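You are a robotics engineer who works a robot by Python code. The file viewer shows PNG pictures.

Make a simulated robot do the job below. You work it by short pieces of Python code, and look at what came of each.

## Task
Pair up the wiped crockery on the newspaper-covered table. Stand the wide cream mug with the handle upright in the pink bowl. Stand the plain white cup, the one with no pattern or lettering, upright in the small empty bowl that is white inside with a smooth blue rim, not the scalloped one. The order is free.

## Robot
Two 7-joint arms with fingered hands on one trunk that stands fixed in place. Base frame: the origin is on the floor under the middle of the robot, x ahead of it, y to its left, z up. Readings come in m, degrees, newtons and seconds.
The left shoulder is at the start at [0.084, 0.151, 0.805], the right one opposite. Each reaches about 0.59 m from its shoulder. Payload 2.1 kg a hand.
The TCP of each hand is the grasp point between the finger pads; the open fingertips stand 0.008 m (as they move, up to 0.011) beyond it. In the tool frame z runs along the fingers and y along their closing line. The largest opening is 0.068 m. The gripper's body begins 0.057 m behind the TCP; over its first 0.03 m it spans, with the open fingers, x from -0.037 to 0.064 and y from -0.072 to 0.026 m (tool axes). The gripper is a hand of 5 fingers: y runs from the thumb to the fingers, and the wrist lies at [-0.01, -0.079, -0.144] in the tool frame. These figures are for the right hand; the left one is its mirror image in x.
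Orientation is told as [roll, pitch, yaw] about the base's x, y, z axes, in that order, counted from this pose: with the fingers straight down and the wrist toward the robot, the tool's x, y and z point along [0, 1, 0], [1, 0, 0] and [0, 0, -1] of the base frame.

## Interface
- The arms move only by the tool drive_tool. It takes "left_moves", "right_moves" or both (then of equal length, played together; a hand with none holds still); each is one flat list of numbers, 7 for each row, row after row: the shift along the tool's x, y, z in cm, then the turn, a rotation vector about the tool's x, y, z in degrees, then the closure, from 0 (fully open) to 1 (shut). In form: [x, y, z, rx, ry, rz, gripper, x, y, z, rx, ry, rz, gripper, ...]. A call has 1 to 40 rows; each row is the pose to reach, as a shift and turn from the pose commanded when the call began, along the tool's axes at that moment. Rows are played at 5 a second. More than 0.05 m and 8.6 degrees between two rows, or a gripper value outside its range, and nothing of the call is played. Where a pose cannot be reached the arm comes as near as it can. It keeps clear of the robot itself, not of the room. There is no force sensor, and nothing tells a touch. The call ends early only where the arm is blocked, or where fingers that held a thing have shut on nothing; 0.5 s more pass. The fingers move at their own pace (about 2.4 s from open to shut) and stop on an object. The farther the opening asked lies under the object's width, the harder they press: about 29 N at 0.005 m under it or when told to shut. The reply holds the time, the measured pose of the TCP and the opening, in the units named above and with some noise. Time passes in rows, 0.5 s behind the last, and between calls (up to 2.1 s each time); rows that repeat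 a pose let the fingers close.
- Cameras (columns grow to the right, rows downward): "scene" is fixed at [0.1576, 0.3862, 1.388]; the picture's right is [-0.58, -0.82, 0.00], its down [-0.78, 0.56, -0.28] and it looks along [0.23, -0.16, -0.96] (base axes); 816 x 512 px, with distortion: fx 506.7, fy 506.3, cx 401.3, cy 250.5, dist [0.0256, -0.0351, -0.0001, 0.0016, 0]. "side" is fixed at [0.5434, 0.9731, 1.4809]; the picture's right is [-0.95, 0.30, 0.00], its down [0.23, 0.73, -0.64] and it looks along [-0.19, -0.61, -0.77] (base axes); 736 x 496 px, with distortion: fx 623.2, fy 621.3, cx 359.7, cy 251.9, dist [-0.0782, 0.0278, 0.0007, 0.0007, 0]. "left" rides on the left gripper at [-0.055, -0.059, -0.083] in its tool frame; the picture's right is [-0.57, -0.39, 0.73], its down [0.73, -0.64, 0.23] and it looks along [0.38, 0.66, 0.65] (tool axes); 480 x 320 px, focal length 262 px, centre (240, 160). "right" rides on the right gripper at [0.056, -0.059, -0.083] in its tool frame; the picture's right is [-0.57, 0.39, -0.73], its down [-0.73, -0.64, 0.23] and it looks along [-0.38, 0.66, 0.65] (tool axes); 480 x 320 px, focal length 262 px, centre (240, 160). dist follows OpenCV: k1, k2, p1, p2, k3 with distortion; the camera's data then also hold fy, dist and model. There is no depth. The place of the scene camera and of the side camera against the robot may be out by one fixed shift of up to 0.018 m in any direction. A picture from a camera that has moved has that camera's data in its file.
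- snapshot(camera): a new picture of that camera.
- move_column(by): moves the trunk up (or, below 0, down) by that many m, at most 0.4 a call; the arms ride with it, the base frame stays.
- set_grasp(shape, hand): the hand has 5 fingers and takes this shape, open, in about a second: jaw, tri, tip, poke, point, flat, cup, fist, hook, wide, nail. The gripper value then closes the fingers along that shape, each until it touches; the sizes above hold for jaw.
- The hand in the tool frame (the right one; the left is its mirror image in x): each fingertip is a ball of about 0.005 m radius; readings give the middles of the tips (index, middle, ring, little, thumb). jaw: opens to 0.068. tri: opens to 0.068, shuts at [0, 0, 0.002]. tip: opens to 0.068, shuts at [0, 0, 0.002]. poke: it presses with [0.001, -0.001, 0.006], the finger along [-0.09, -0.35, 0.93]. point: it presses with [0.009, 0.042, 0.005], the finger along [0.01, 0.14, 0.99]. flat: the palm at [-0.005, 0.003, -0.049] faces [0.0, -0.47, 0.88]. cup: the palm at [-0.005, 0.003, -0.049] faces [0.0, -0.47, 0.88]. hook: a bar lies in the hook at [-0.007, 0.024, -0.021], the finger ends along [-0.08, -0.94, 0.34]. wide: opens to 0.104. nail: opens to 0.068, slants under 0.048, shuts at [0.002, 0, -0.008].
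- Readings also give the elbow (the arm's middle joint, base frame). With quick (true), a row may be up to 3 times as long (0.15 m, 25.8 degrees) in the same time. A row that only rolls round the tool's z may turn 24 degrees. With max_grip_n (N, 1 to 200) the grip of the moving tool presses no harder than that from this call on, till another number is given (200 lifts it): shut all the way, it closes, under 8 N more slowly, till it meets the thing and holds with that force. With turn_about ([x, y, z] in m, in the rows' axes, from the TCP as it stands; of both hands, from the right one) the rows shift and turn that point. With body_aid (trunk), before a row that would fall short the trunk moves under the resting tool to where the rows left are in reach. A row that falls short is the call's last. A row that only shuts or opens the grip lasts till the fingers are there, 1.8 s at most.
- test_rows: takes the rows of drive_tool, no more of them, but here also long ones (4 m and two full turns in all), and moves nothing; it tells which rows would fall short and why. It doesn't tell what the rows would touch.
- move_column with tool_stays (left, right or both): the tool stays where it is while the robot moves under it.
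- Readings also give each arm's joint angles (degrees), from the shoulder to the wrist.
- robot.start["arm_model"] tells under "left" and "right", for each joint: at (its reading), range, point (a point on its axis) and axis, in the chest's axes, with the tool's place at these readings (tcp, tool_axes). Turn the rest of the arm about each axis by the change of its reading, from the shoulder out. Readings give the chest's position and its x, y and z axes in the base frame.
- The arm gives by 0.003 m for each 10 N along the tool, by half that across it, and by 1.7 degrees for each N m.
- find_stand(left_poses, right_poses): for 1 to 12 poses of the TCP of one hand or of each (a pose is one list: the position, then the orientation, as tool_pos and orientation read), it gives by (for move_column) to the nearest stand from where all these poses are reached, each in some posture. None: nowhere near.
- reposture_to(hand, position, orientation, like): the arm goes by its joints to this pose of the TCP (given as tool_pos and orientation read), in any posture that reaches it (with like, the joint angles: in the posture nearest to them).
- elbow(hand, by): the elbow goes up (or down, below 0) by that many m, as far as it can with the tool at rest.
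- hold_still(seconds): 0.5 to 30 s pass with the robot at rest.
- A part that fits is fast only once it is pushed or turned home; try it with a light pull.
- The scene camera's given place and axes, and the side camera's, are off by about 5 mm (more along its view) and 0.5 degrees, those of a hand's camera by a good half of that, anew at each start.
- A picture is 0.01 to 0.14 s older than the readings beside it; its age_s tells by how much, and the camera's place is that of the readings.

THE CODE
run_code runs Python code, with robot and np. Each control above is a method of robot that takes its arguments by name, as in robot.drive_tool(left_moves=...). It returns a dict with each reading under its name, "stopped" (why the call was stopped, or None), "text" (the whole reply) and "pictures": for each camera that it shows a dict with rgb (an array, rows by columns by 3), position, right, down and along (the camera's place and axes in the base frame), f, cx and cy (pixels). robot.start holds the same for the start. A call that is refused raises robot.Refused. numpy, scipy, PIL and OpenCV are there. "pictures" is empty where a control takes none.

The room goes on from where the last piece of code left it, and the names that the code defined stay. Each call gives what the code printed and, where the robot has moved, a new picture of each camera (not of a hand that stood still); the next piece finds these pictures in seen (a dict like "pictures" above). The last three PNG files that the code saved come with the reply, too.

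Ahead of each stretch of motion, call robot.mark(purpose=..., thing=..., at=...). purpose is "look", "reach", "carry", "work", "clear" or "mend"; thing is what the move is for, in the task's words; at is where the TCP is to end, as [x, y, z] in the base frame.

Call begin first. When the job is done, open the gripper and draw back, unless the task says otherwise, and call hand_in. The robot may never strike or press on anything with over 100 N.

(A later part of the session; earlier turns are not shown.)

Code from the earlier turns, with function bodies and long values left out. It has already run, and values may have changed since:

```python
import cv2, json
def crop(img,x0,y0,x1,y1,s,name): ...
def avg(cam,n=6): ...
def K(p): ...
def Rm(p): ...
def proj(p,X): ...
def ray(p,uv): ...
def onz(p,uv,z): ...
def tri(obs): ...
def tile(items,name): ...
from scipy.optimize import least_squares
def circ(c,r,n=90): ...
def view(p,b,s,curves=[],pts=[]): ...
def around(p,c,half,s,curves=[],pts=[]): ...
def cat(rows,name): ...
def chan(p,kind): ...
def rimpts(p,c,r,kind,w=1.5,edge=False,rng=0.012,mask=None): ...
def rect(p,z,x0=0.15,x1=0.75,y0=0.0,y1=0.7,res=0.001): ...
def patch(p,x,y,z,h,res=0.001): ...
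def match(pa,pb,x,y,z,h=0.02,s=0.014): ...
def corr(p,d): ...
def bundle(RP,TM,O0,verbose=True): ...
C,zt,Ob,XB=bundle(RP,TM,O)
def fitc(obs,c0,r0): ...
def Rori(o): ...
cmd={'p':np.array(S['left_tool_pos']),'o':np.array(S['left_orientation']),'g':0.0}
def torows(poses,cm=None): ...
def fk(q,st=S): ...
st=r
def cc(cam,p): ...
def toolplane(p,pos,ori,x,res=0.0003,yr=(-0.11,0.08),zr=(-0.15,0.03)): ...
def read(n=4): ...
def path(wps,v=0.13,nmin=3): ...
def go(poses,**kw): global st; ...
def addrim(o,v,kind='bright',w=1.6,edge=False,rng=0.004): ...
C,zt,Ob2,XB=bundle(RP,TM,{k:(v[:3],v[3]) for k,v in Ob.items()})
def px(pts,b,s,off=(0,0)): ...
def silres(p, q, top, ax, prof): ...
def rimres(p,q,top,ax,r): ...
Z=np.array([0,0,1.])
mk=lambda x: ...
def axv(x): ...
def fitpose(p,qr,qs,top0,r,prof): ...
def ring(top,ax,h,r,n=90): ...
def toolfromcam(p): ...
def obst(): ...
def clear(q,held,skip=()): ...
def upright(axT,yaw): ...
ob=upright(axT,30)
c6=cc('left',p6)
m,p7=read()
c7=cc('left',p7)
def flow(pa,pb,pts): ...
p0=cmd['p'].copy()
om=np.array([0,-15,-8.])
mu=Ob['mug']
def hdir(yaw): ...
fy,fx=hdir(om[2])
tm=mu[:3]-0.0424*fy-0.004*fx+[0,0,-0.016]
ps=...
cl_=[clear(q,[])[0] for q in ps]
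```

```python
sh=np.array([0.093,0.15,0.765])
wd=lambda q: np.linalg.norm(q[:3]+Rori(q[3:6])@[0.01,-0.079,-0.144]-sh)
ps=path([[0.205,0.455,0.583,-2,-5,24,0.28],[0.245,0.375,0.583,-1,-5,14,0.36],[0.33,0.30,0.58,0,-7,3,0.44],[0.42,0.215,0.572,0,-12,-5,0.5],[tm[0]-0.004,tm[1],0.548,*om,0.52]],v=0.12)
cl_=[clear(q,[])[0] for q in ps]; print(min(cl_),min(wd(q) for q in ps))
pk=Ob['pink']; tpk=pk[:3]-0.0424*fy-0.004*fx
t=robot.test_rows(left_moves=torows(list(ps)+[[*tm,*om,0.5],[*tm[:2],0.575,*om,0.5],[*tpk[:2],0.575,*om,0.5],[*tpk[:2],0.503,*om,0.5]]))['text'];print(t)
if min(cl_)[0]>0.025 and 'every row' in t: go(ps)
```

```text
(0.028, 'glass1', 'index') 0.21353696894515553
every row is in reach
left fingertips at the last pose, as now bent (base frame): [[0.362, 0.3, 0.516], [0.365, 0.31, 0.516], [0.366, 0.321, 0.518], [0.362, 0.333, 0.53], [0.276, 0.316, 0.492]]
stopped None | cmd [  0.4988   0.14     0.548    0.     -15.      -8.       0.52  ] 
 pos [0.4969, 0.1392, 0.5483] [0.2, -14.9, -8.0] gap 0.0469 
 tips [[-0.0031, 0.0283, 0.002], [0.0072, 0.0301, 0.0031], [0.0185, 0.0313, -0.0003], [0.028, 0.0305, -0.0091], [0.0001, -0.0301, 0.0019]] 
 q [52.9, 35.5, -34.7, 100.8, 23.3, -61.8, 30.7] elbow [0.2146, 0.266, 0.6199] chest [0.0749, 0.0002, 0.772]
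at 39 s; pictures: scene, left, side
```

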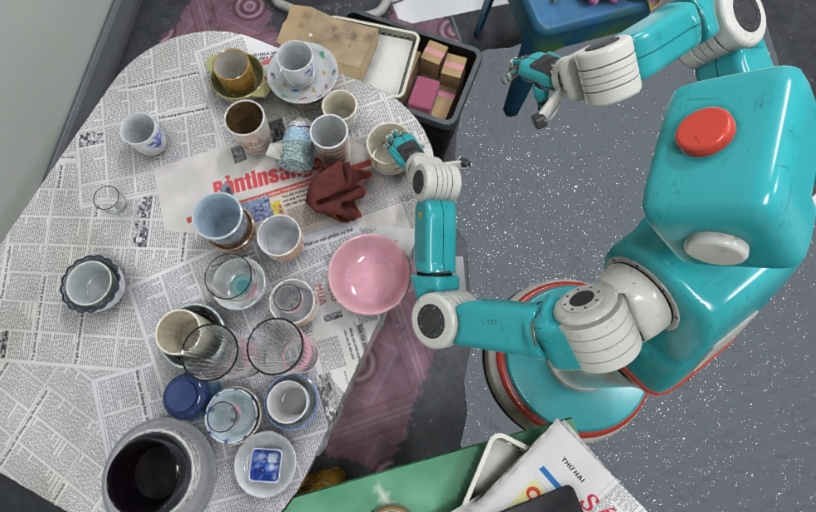

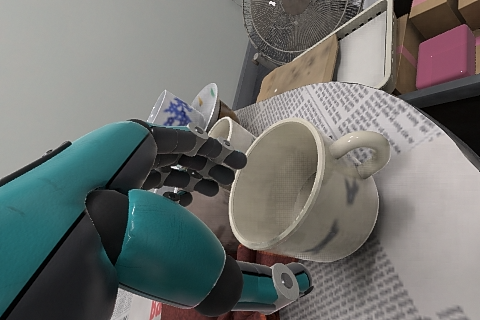

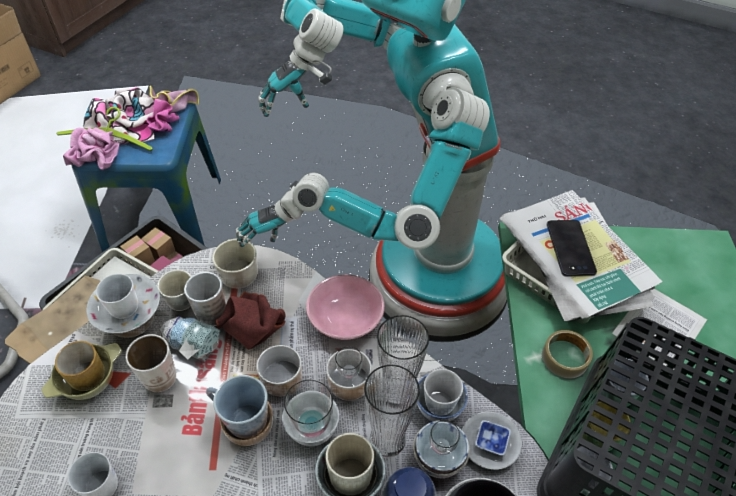

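```python
m,p8=read(); c8=cc('left',p8); s8=avg('side',3); sc8=avg('scene',3)
tp,Rt=toolfromcam(p8); print('tool',tp)
qm=rimpts(c8,mu[:3],mu[3]+0.001,'bright',w=4,rng=0.007)
s=least_squares(lambda x:rimres(c8,qm,x,Z,mu[3]),mu[:3],loss='soft_l1'); mh=s.x; print('hand only',mh,'model',mu,np.std(s.fun))
s=least_squares(lambda x:rimres(c8,qm,np.r_[x[:2],mu[2]],Z,x[2]),mu[[0,1,3]],loss='soft_l1');print('fixed z',s.x)
tips=np.array(st['left_fingertips'])@Rt.T+tp
cur=[circ(mh,mu[3]),circ(mh-[0,0,0.064],0.036),tips]
cat([[view(c8,(160,90,410,320),4,cur,qm)],[around(cc('side',s8),cmd['p'],45,7,cur),around(cc('scene',sc8),cmd['p'],45,7,cur)]],'a.png')
for u in [(547,222),(582,220),(596,274),(563,276)]: print(tri([(C['side'],np.array(u,float)),(C['scene'],np.array([573.,486]))]))
```

```text
tool [0.4981 0.1376 0.5483]
hand only [0.5432 0.1387 0.5167] model [0.5453 0.1381 0.5165 0.0424] 0.7079381269682354
fixed z [0.5435 0.1388 0.0425]
(array([-0.1058,  0.2411,  0.5108]), [array([0.4, 0. ]), array([-0.1, -0.5])])
(array([-0.1244,  0.2666,  0.545 ]), [array([-17. ,  -2.5]), array([ 2.4, 25.3])])
(array([-0.2099,  0.2507,  0.3266]), [array([-25.9,  -6.2]), array([ 0.6, 35.4])])
(array([-0.2043,  0.2135,  0.2563]), [array([-9.5, -1.3]), array([ 1.6, 12.7])])
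at 39 s; pictures: a.png
```

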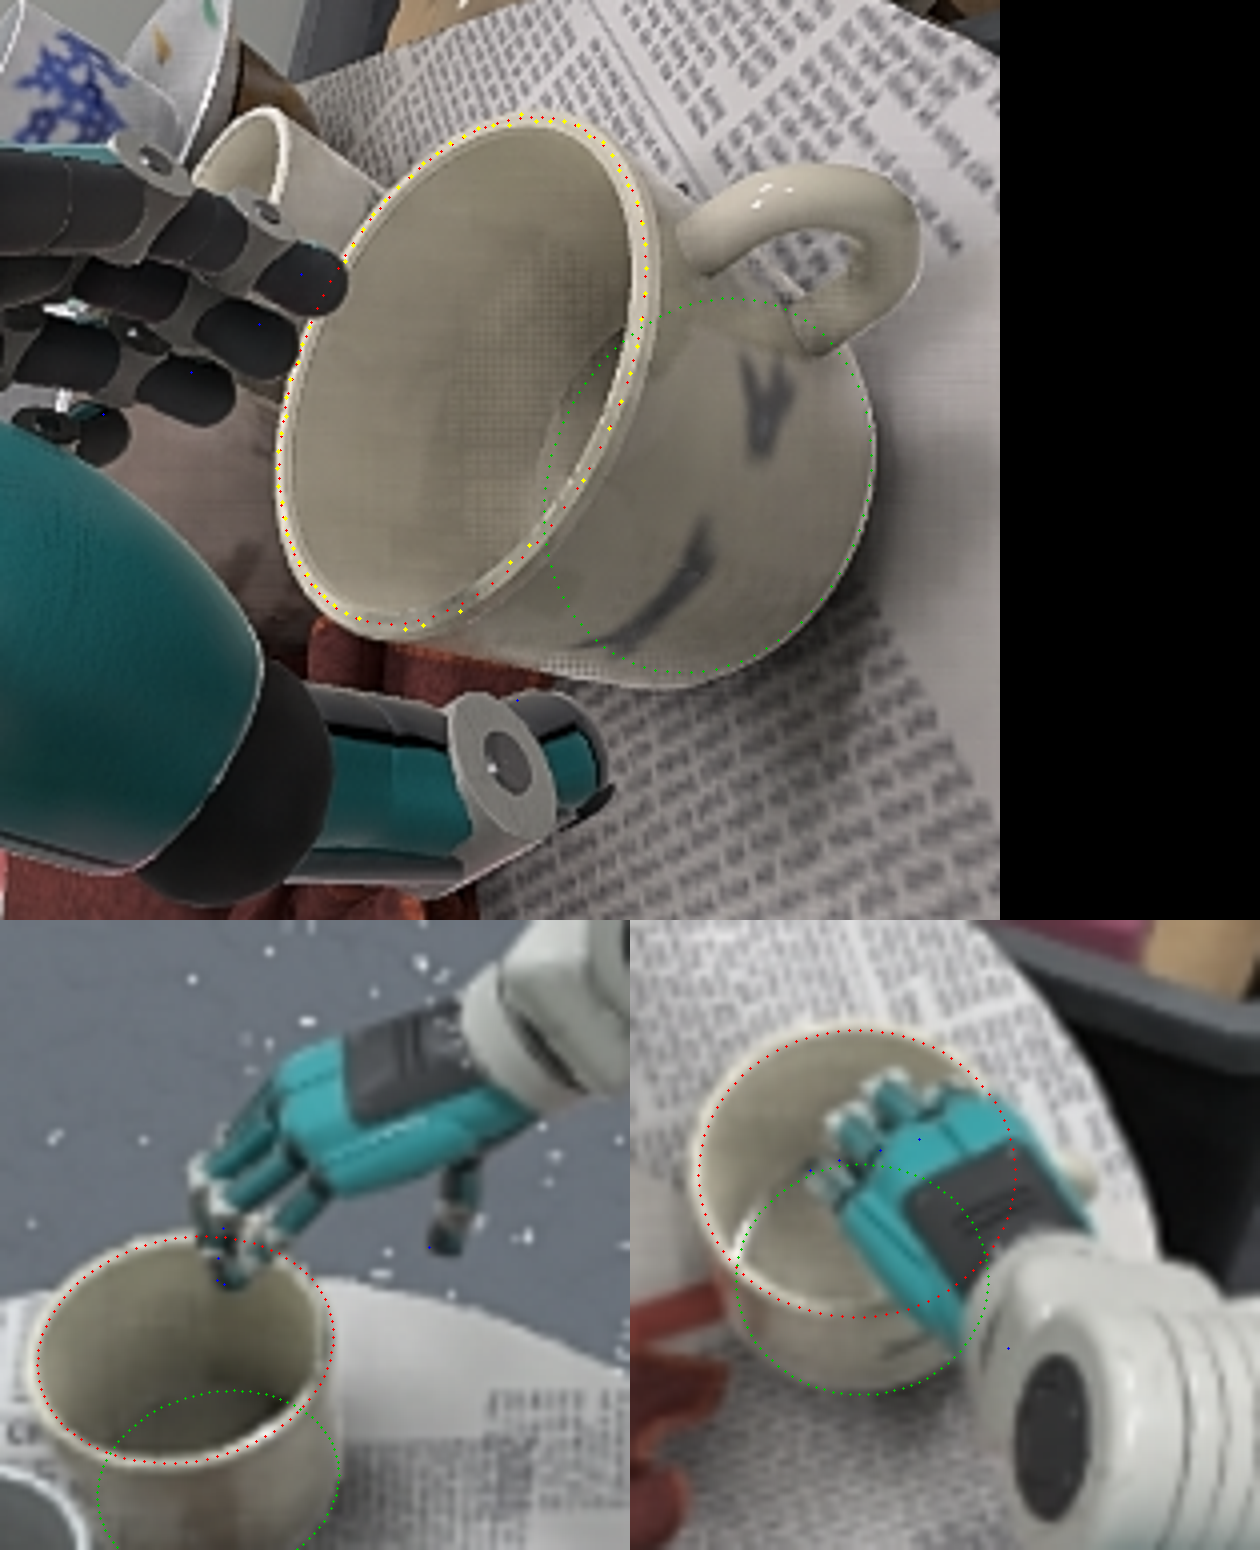

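```python
tm=np.array([0.5026,0.142,0.5005])
ps=list(path([[*tm,*om,0.58]],v=0.05))+[[*tm,*om,1.0]]*2
go(ps,max_grip_n=20)
m,p9=read(); c9=cc('left',p9); s9=avg('side',3); sc9=avg('scene',3)
cur=[circ(mu[:3],mu[3]),circ(mu[:3]-[0,0,0.064],0.036)]
cat([[view(c9,(130,50,410,320),3,[circ(mh,mu[3]),circ(mh-[0,0,0.064],0.036)])],[around(cc('side',s9),mu[:3],45,7,cur),around(cc('scene',sc9),mu[:3],45,7,cur)]],'a.png')
```

```text
stopped None | cmd [  0.5026   0.142    0.5005   0.     -15.      -8.       1.    ] 
 pos [0.5014, 0.1402, 0.5004] [0.2, -14.9, -8.1] gap 0.0051 
 tips [[-0.0014, 0.0089, 0.0021], [0.0043, 0.0077, 0.0017], [0.0177, 0.0079, -0.0003], [0.0283, 0.0168, -0.008], [-0.002, 0.001, 0.0005]] 
 q [48.8, 32.6, -36.1, 91.4, 19.2, -50.8, 29.7] elbow [0.2068, 0.2565, 0.6084] chest [0.0749, 0.0002, 0.772]
at 43 s; pictures: scene, left, side, a.png
```

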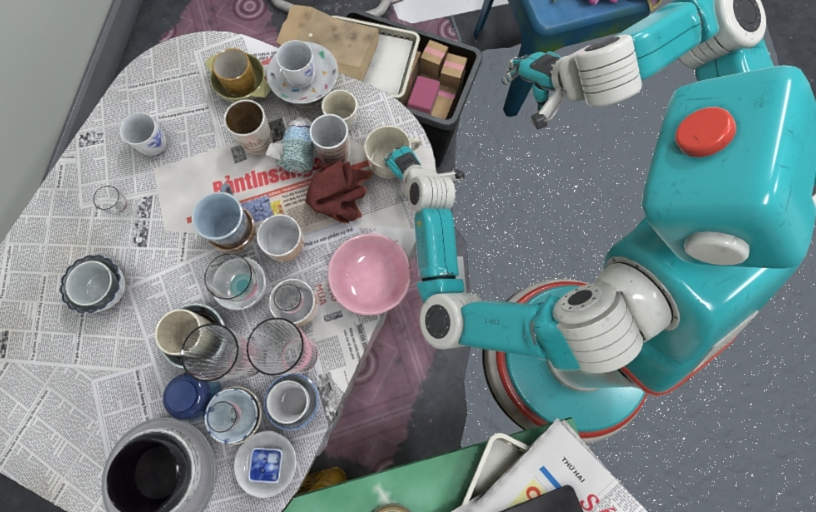

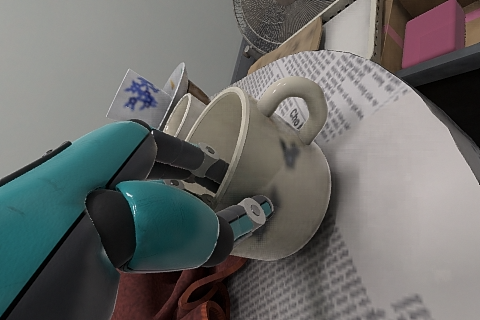

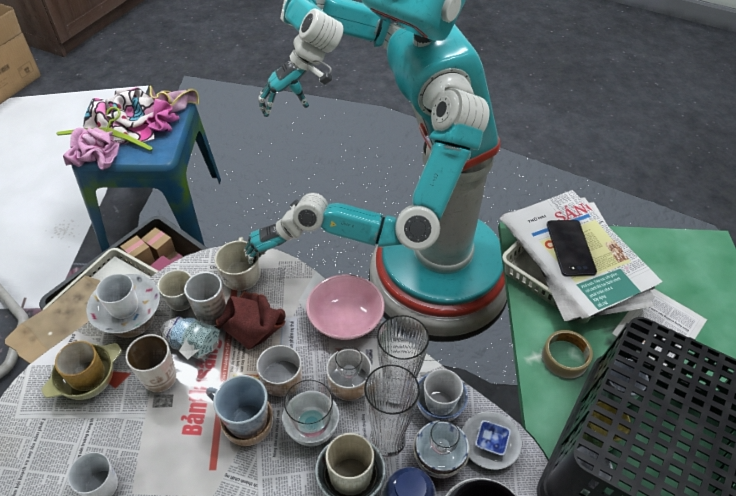

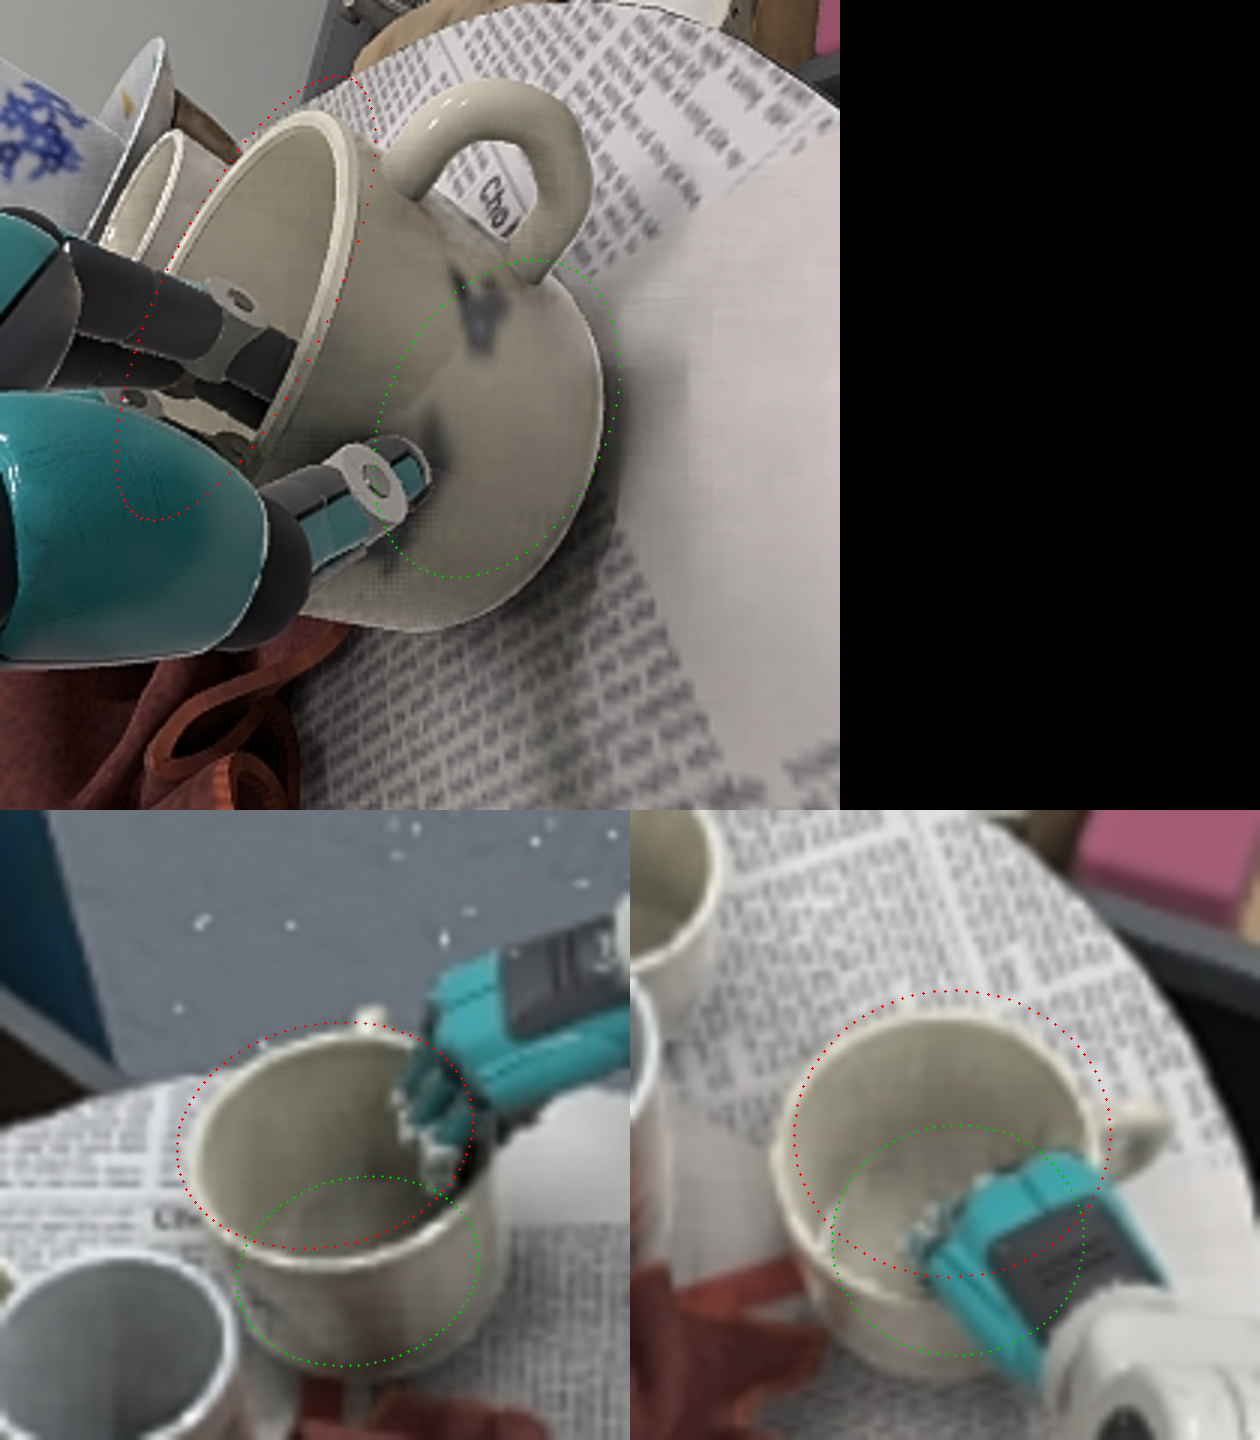

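```python
robot.mark(purpose="carry",thing="wide cream mug with the handle",at=[0.322,0.303,0.507])
go(path([[*tm[:2],0.52,*om,1],[tm[0]-0.008,tm[1]+0.003,0.54,*om,1]],v=0.03))
m,p10=read(); c10=cc('left',p10); s10=avg('side',3); sc10=avg('scene',3); r10=avg('right',3)
cat([[view(c9,(150,50,380,320),3),view(c10,(150,50,380,320),3)],[around(cc('side',s10),mu[:3]+[0,0,0.02],45,5),around(cc('scene',sc10),mu[:3]+[0,0,0.02],45,5),view(cc('right',r10),(0,0,180,180),3)]],'a.png')
```

```text
stopped None | cmd [  0.4946   0.145    0.54     0.     -15.      -8.       1.    ] 
 pos [0.4923, 0.1443, 0.5398] [0.1, -14.8, -8.0] gap 0.0045 
 tips [[-0.0032, 0.0095, 0.0021], [0.0061, 0.0057, 0.0026], [0.0164, 0.0063, -0.0019], [0.027, 0.0121, -0.0089], [-0.0038, -0.0005, -0.0004]] 
 q [50.6, 36.3, -33.9, 100.9, 23.1, -60.0, 30.3] elbow [0.2104, 0.2696, 0.6202] chest [0.075, 0.0003, 0.772]
at 45 s; pictures: scene, left, side, a.png
```

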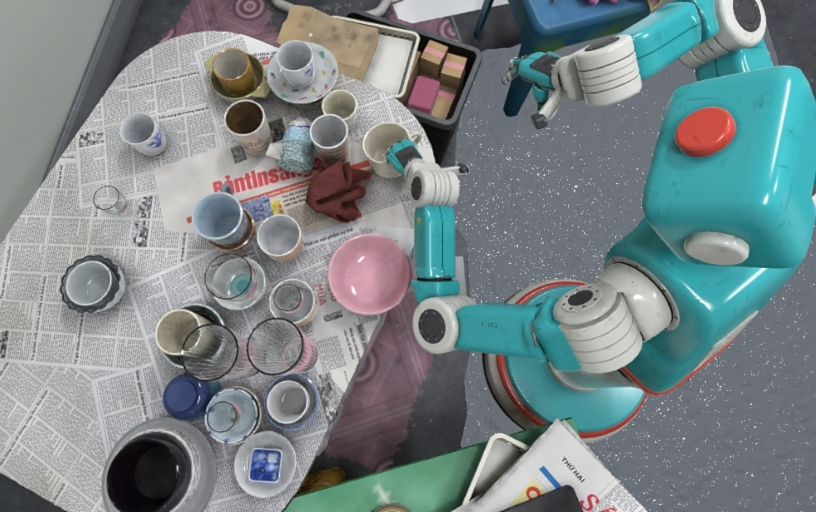

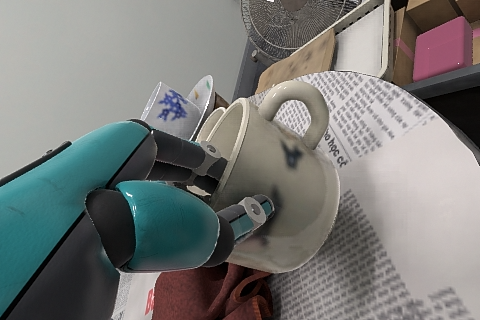

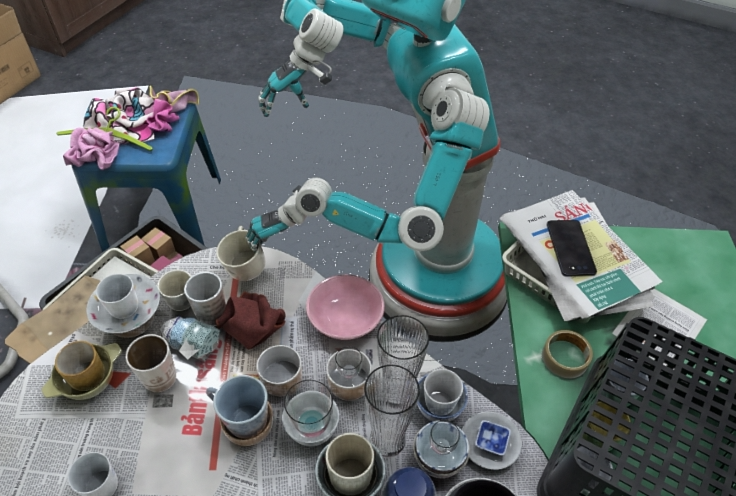

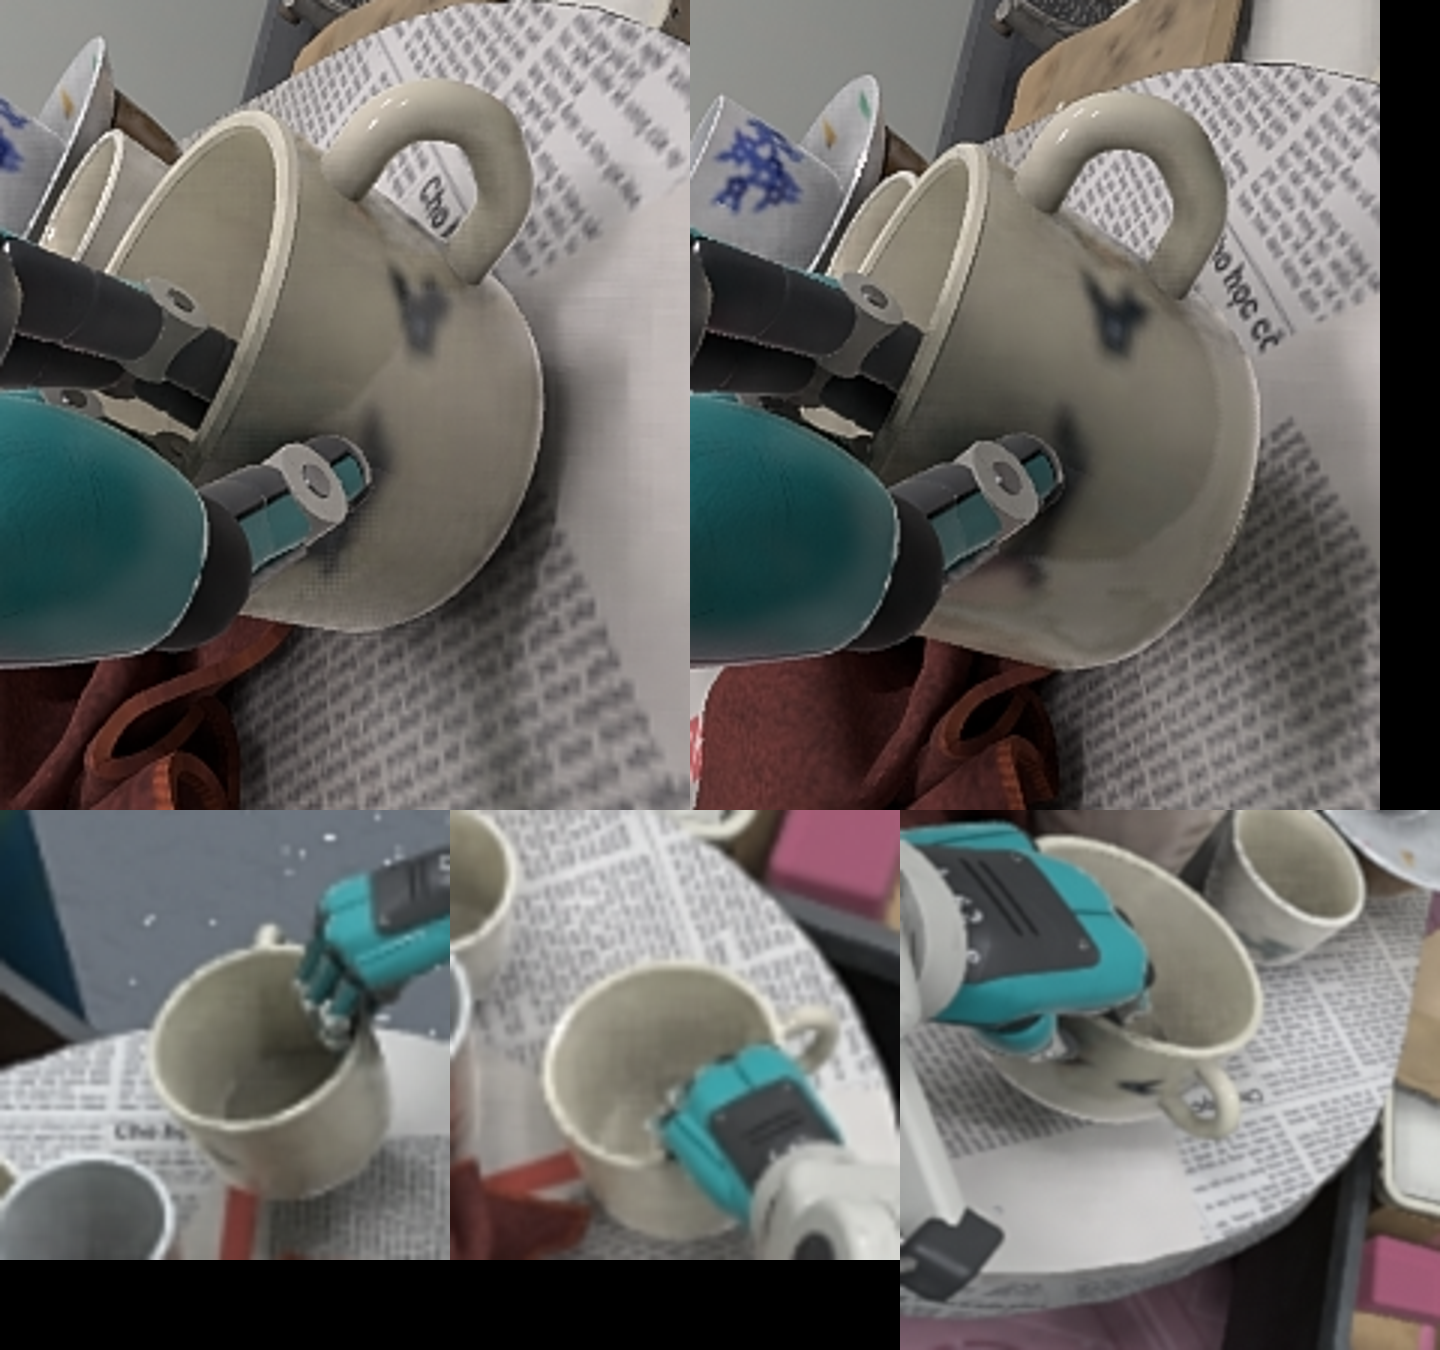

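```python
Hm=mu[2]-zt
q8=px([(470,655),(560,675),(640,687),(720,678),(790,635),(845,560),(876,470),(872,400),(852,350)],(160,90),4)
mkm=lambda x:[(0.002,0.0445),(0.006,0.0435),(0.03,x[0]),(Hm-0.016,x[1]),(Hm-0.007,x[2]),(Hm,0.031)]
s=least_squares(lambda x:np.r_[silres(c8,q8,mh,Z,mkm(x)),(x-[0.043,0.041,0.037])/0.002],[0.043,0.041,0.037],x_scale=0.001); mprof=mkm(s.x); print(np.array(mprof),s.fun)
def fitmulti(obs,top0,r,prof):
    def res(x):
        o=[]
        for p,qr,qs,w,fixed in obs:
            t=x[:3]+(x[5:8] if fixed else 0)
            if len(qr): o+=list(w*rimres(p,qr,t,axv(x),r))
            if len(qs): o+=list(w*silres(p,qs,t,axv(x),prof))
        return np.r_[o,x[5:8]/0.002]
    s=least_squares(res,np.r_[top0,0,0,0,0,0],x_scale=[1e-3]*3+[.02]*2+[1e-3]*3,loss='soft_l1'); return s.x[:3],axv(s.x),s.x[5:8],np.sqrt(np.mean(s.fun**2))
def org(p,c,half): u=proj(p,c)[0]; return (int(u[0]-half),int(u[1]-half))
cd10,cs10,cr10=cc('side',s10),cc('scene',sc10),cc('right',r10); c_=mu[:3]+[0,0,0.02]
qr10=px([(862,268),(890,222),(925,177),(960,150),(978,175),(974,230),(957,290),(928,360),(900,420)],(150,50),3,(690,0))
qs10=px([(1230,325),(1255,370),(1260,440),(1245,520),(1210,590),(1160,645),(1090,669),(1010,659),(940,640)],(150,50),3,(690,0))
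obs=[(c10,qr10,qs10,1,False),
 (cd10,px([(153,1055),(175,1000),(230,957),(275,946),(175,1108),(235,1128),(300,1108),(340,1070)],org(cd10,c_,45),5,(0,810)),px([(220,1172),(280,1196),(340,1180),(385,1120)],org(cd10,c_,45),5,(0,810)),1.5,True),
 (cs10,px([(548,1080),(575,1008),(660,964),(735,982),(775,1030),(570,1135),(640,1165)],org(cs10,c_,45),5,(450,810)),px([(605,1212),(670,1238)],org(cs10,c_,45),5,(450,810)),1.5,True),
 (cr10,px([(1060,841),(1130,860),(1205,910),(1250,975),(1250,1030),(1190,1054),(1140,1042)],(0,0),3,(900,810)),[],1,True)]
top,ax,dl,e=fitmulti(obs,[0.535,0.15,0.545],mu[3],mprof)
tp,Rt=toolfromcam(p10); print('tool',tp,'top',top,'axis',ax,np.degrees(np.arccos(ax[2])),'delta',dl,'err',e)
mtT=Rt.T@(top-tp); maT=Rt.T@ax; mbT=mtT-Hm*maT; print('in tool',mtT,maT,mbT,'bottom',top-Hm*ax,'upright',upright(maT,0))
cur=[ring(top,ax,0,mu[3]),ring(top,ax,*mprof[4])];cur2=[c+dl for c in cur]
cat([[view(c10,(150,50,380,320),3,cur)],[around(cd10,c_,45,5,cur2),around(cs10,c_,45,5,cur2),view(cr10,(0,0,180,180),3,cur2)]],'a.png')
```

```text
[[0.002  0.0445]
 [0.006  0.0435]
 [0.03   0.0423]
 [0.0518 0.0409]
 [0.0608 0.0383]
 [0.0678 0.031 ]] [ 0.0619 -0.234  -0.3469  0.3268 -0.2545 -0.8421  0.3744  0.6691  0.3478 -0.3252 -0.0329  0.6748]
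tool [0.4934 0.1439 0.5403] top [0.5318 0.1531 0.5516] axis [0.1596 0.0446 0.9862] 9.537797642694862 delta [ 0.0024 -0.0009 -0.0006] err 0.8281677886695368
in tool [ 0.0144  0.0384 -0.0016] [ 0.0669  0.3972 -0.9153] [0.0099 0.0115 0.0605] bottom [0.521  0.1501 0.4847] upright [  4.1785 -23.4025   0.    ]
at 45 s; pictures: a.png
```

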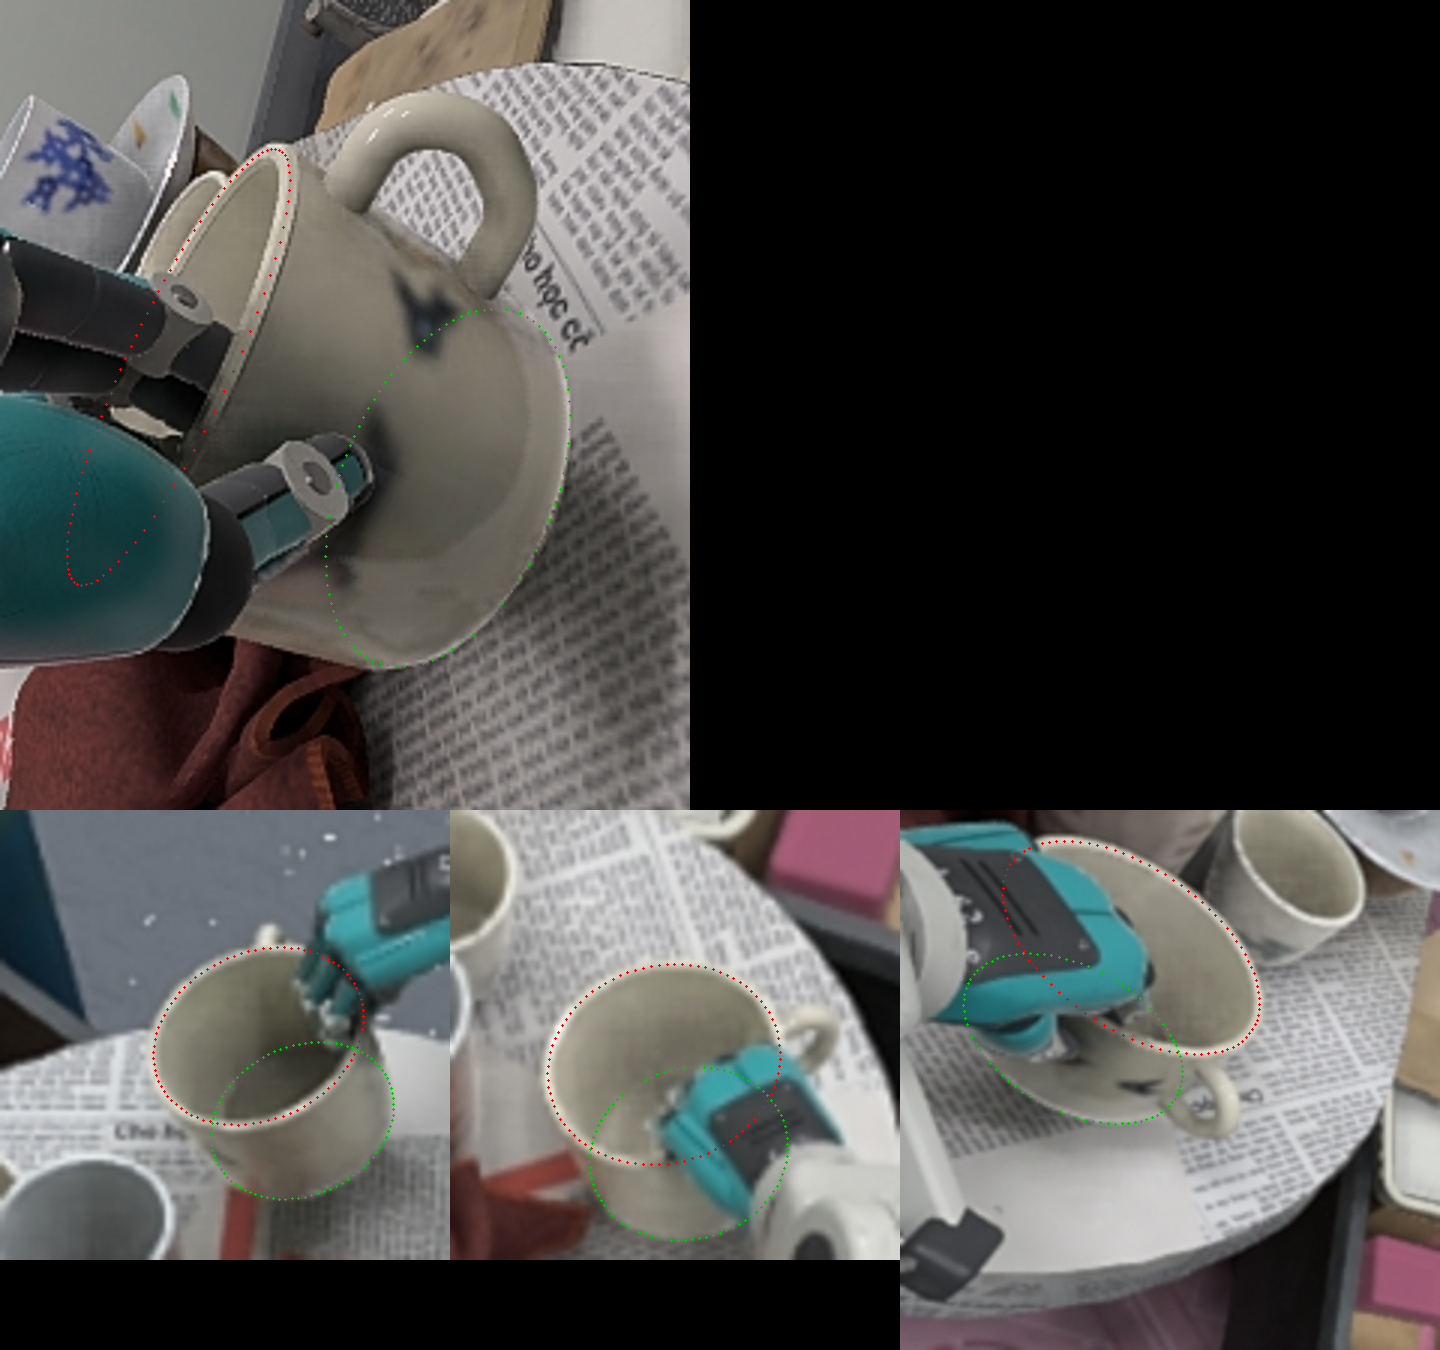

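```python
op=upright(maT,-12); heldm=np.vstack([ring(mtT,maT,h,r,20) for h,r in mprof])
def tcp_for(bot,o): return np.array(bot)-Rori(o)@mbT
oa=[1.5,-18,-9];ob2=[3.3,-22,-11]
ps=path([[*tcp_for([0.485,0.172,0.513],oa),*oa,1],[*tcp_for([0.425,0.235,0.526],ob2),*ob2,1],[*tcp_for([pk[0],pk[1]+0.001,0.516],op),*op,1]],v=0.07)
for q in ps: print(q[:6],clear(q,heldm)[0],round(wd(q),3))
go(ps)
m,p11=read(); c11=cc('left',p11); cd11=cc('side',avg('side',3)); cs11=cc('scene',avg('scene',3))
tp,Rt=toolfromcam(p11); top=tp+Rt@mtT; ax=Rt@maT; print(tp,top,ax)
cur=[ring(top,ax,0,mu[3]),ring(top,ax,*mprof[4]),circ(pk[:3],pk[3])]
cat([[view(c11,(150,20,480,320),3,cur)],[around(cd11,pk[:3]+[0,0,0.03],58,6,cur),around(cs11,pk[:3]+[0,0,0.03],58,6,cur)]],'a.png')
```

```text
[  0.4931   0.1455   0.5412   0.0579 -15.1128  -8.0327] (0.029, 'letter', 'held') 0.308
[  0.4888   0.1471   0.5447   0.2283 -15.4454  -8.1308] (0.032, 'letter', 'held') 0.303
[  0.4819   0.15     0.5504   0.5008 -15.9795  -8.2934] (0.036, 'letter', 'held') 0.294
[  0.4725   0.1545   0.5573   0.8557 -16.6822  -8.5196] (0.043, 'letter', 'held') 0.282
[  0.4612   0.1608   0.564    1.2616 -17.5032  -8.808 ] (0.053, 'letter', 'held') 0.269
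[  0.4484   0.1693   0.5682   1.6815 -18.3904  -9.1621] (0.062, 'letter', 'held') 0.256
[  0.4345   0.1809   0.5715   2.1247 -19.3868  -9.6112] (0.056, 'pink', 'held') 0.243
[  0.42     0.1954   0.5744   2.5657 -20.4091 -10.1148] (0.043, 'pink', 'held') 0.232
[  0.4053   0.2113   0.5764   2.9639 -21.3166 -10.5979] (0.032, 'pink', 'held') 0.224
[  0.391    0.2271   0.5771   3.2806 -21.9655 -10.978 ] (0.03, 'pink', 'held') 0.218
[  0.3775   0.2419   0.5768   3.5271 -22.4014 -11.2564] (0.03, 'pink', 'held') 0.216
[  0.365    0.2561   0.5756   3.7392 -22.7753 -11.4958] (0.029, 'pink', 'held') 0.215
[  0.3539   0.2692   0.5738   3.9068 -23.0597 -11.6858] (0.027, 'pink', 'held') 0.217
[  0.3445   0.2806   0.5716   4.0276 -23.2471 -11.8235] (0.026, 'pink', 'held') 0.22
[  0.3369   0.2899   0.5695   4.1058 -23.3493 -11.9138] (0.024, 'pink', 'held') 0.224
[  0.3315   0.2969   0.5677   4.1507 -23.3914 -11.9665] (0.022, 'pink', 'held') 0.227
[  0.3281   0.3011   0.5665   4.1723 -23.4018 -11.9924] (0.021, 'pink', 'held') 0.23
[  0.327    0.3026   0.5661   4.1785 -23.4025 -12.    ] (0.02, 'pink', 'held') 0.23
stopped None | cmd [  0.327    0.3026   0.5661   4.1785 -23.4025 -12.       1.    ] 
 pos [0.3268, 0.3028, 0.5652] [4.2, -23.2, -12.1] gap 0.0044 
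 tips [[-0.0032, 0.0095, 0.0021], [0.0061, 0.0057, 0.0026], [0.0164, 0.0063, -0.0019], [0.027, 0.0121, -0.0089], [-0.0009, -0.0009, 0.0008]] 
 q [-55.3, 58.7, 51.5, 128.5, 53.2, -16.0, 11.5] elbow [0.0051, 0.3479, 0.7248] chest [0.0745, 0.0006, 0.7719]
[0.3271 0.3012 0.564 ] [0.3636 0.308  0.5815] [ 0.0046 -0.0021  1.    ]
at 49 s; pictures: scene, left, side, a.png
```

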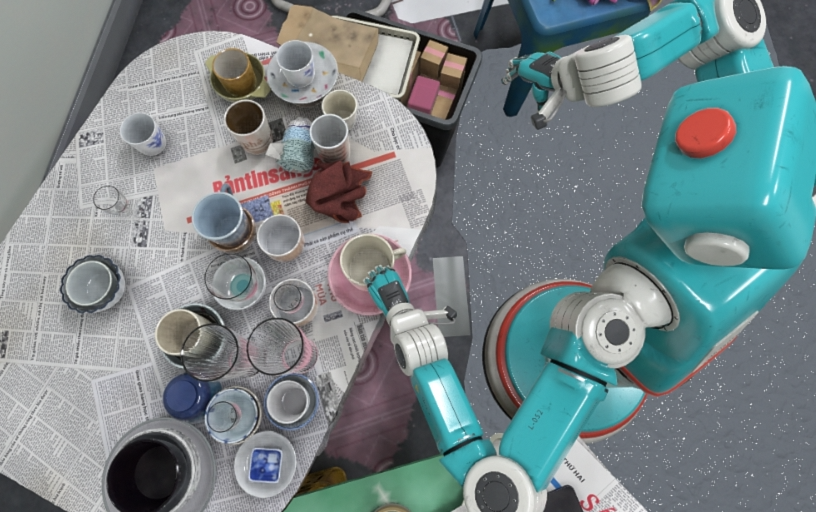

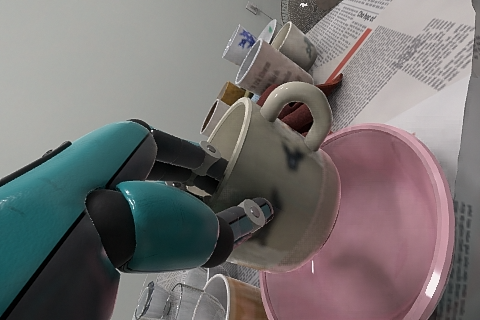

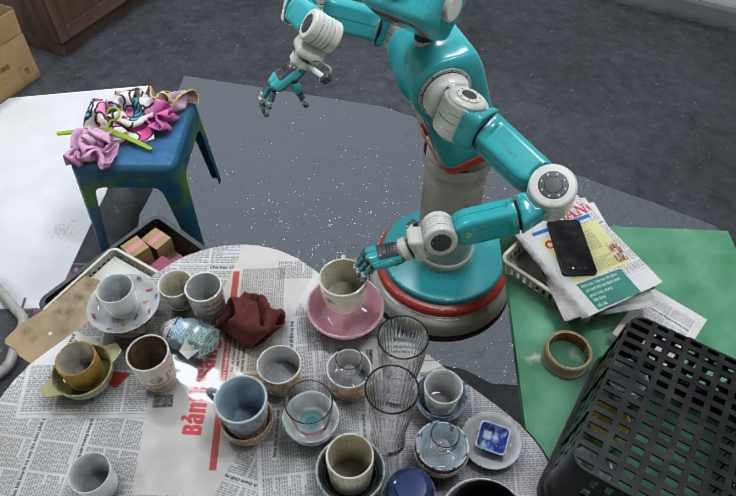

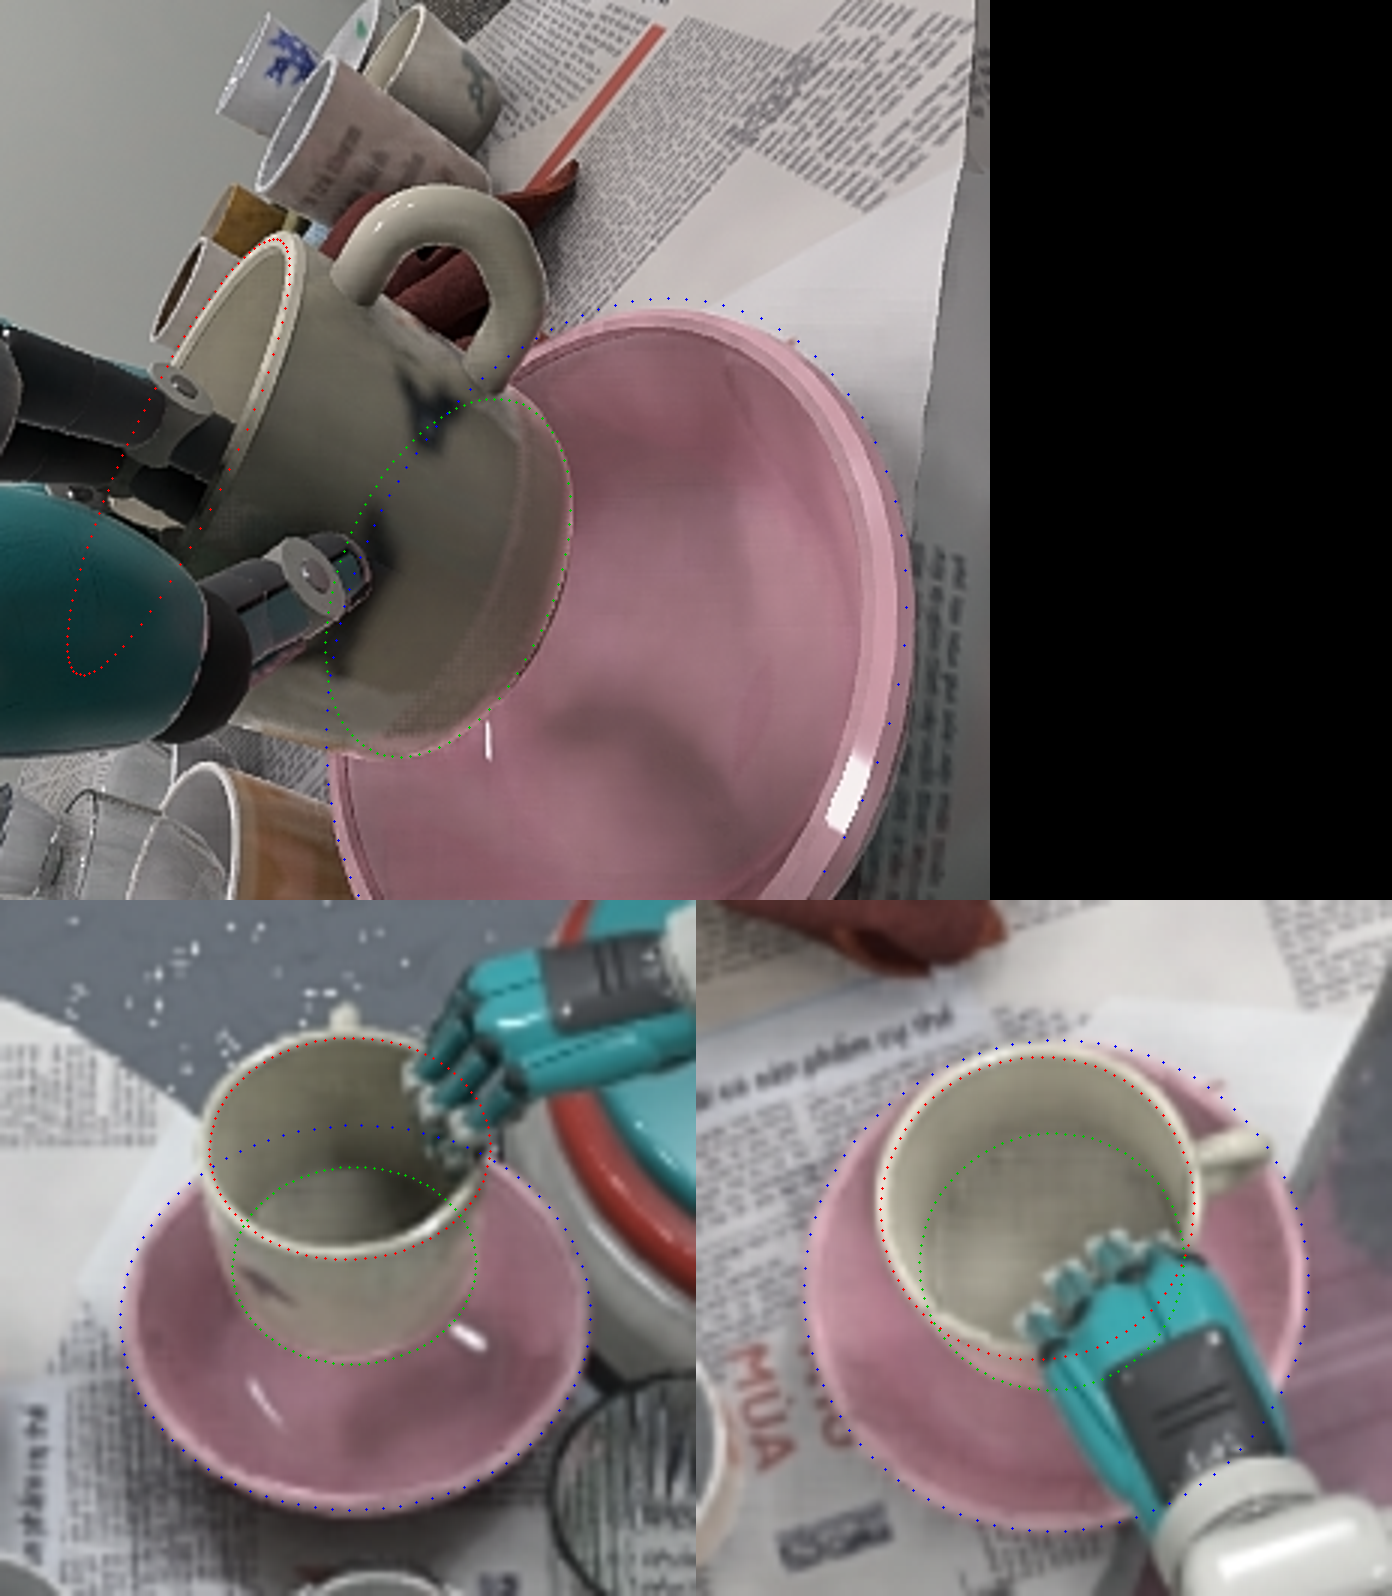

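```python
go(path([[0.3255,0.3043,0.535,*op,1],[0.3255,0.3043,0.5065,*op,1]],v=0.03))
m,p12=read(); c12=cc('left',p12); cd12=cc('side',avg('side',3)); cs12=cc('scene',avg('scene',3))
tp,Rt=toolfromcam(p12); top=tp+Rt@mtT; ax=Rt@maT; print(tp,top,ax)
print(flow(c11,c12,[(293,160),(245,99),(300,83),(332,120),(254,211),(338,180)]))
cur=[ring(top,ax,0,mu[3]),ring(top,ax,*mprof[4]),circ(pk[:3],pk[3])]
cur2=[circ([*pk[:2],top[2]],mu[3]),circ(pk[:3],pk[3])]
cat([[view(c12,(150,20,480,320),3,cur)],[around(cd12,pk[:3]+[0,0,0.02],58,6,cur2),around(cs12,pk[:3]+[0,0,0.02],58,6,cur2)]],'a.png')
```

```text
stopped None | cmd [  0.3255   0.3043   0.5065   4.1785 -23.4025 -12.       1.    ] 
 pos [0.3251, 0.3029, 0.5069] [4.2, -23.3, -12.2] gap 0.0044 
 tips [[-0.0032, 0.0095, 0.0021], [0.0061, 0.0057, 0.0026], [0.0164, 0.0063, -0.0019], [0.027, 0.01, -0.0083], [-0.0018, -0.0013, 0.001]] 
 q [-39.8, 57.0, 28.6, 118.3, 46.3, -9.4, 7.4] elbow [0.0105, 0.3416, 0.6902] chest [0.0744, 0.0006, 0.7721]
[0.3258 0.3013 0.5053] [0.3623 0.3082 0.5228] [0.0055 0.0003 1.    ]
[[-1.0, 1.7000000476837158], [-2.0999999046325684, -0.10000000149011612], [-6.0, -1.2999999523162842], [-13.100000381469727, 81.19999694824219], [-0.10000000149011612, -0.699999988079071], [41.900001525878906, 157.10000610351562]]
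at 51 s; pictures: scene, left, side, a.png
```

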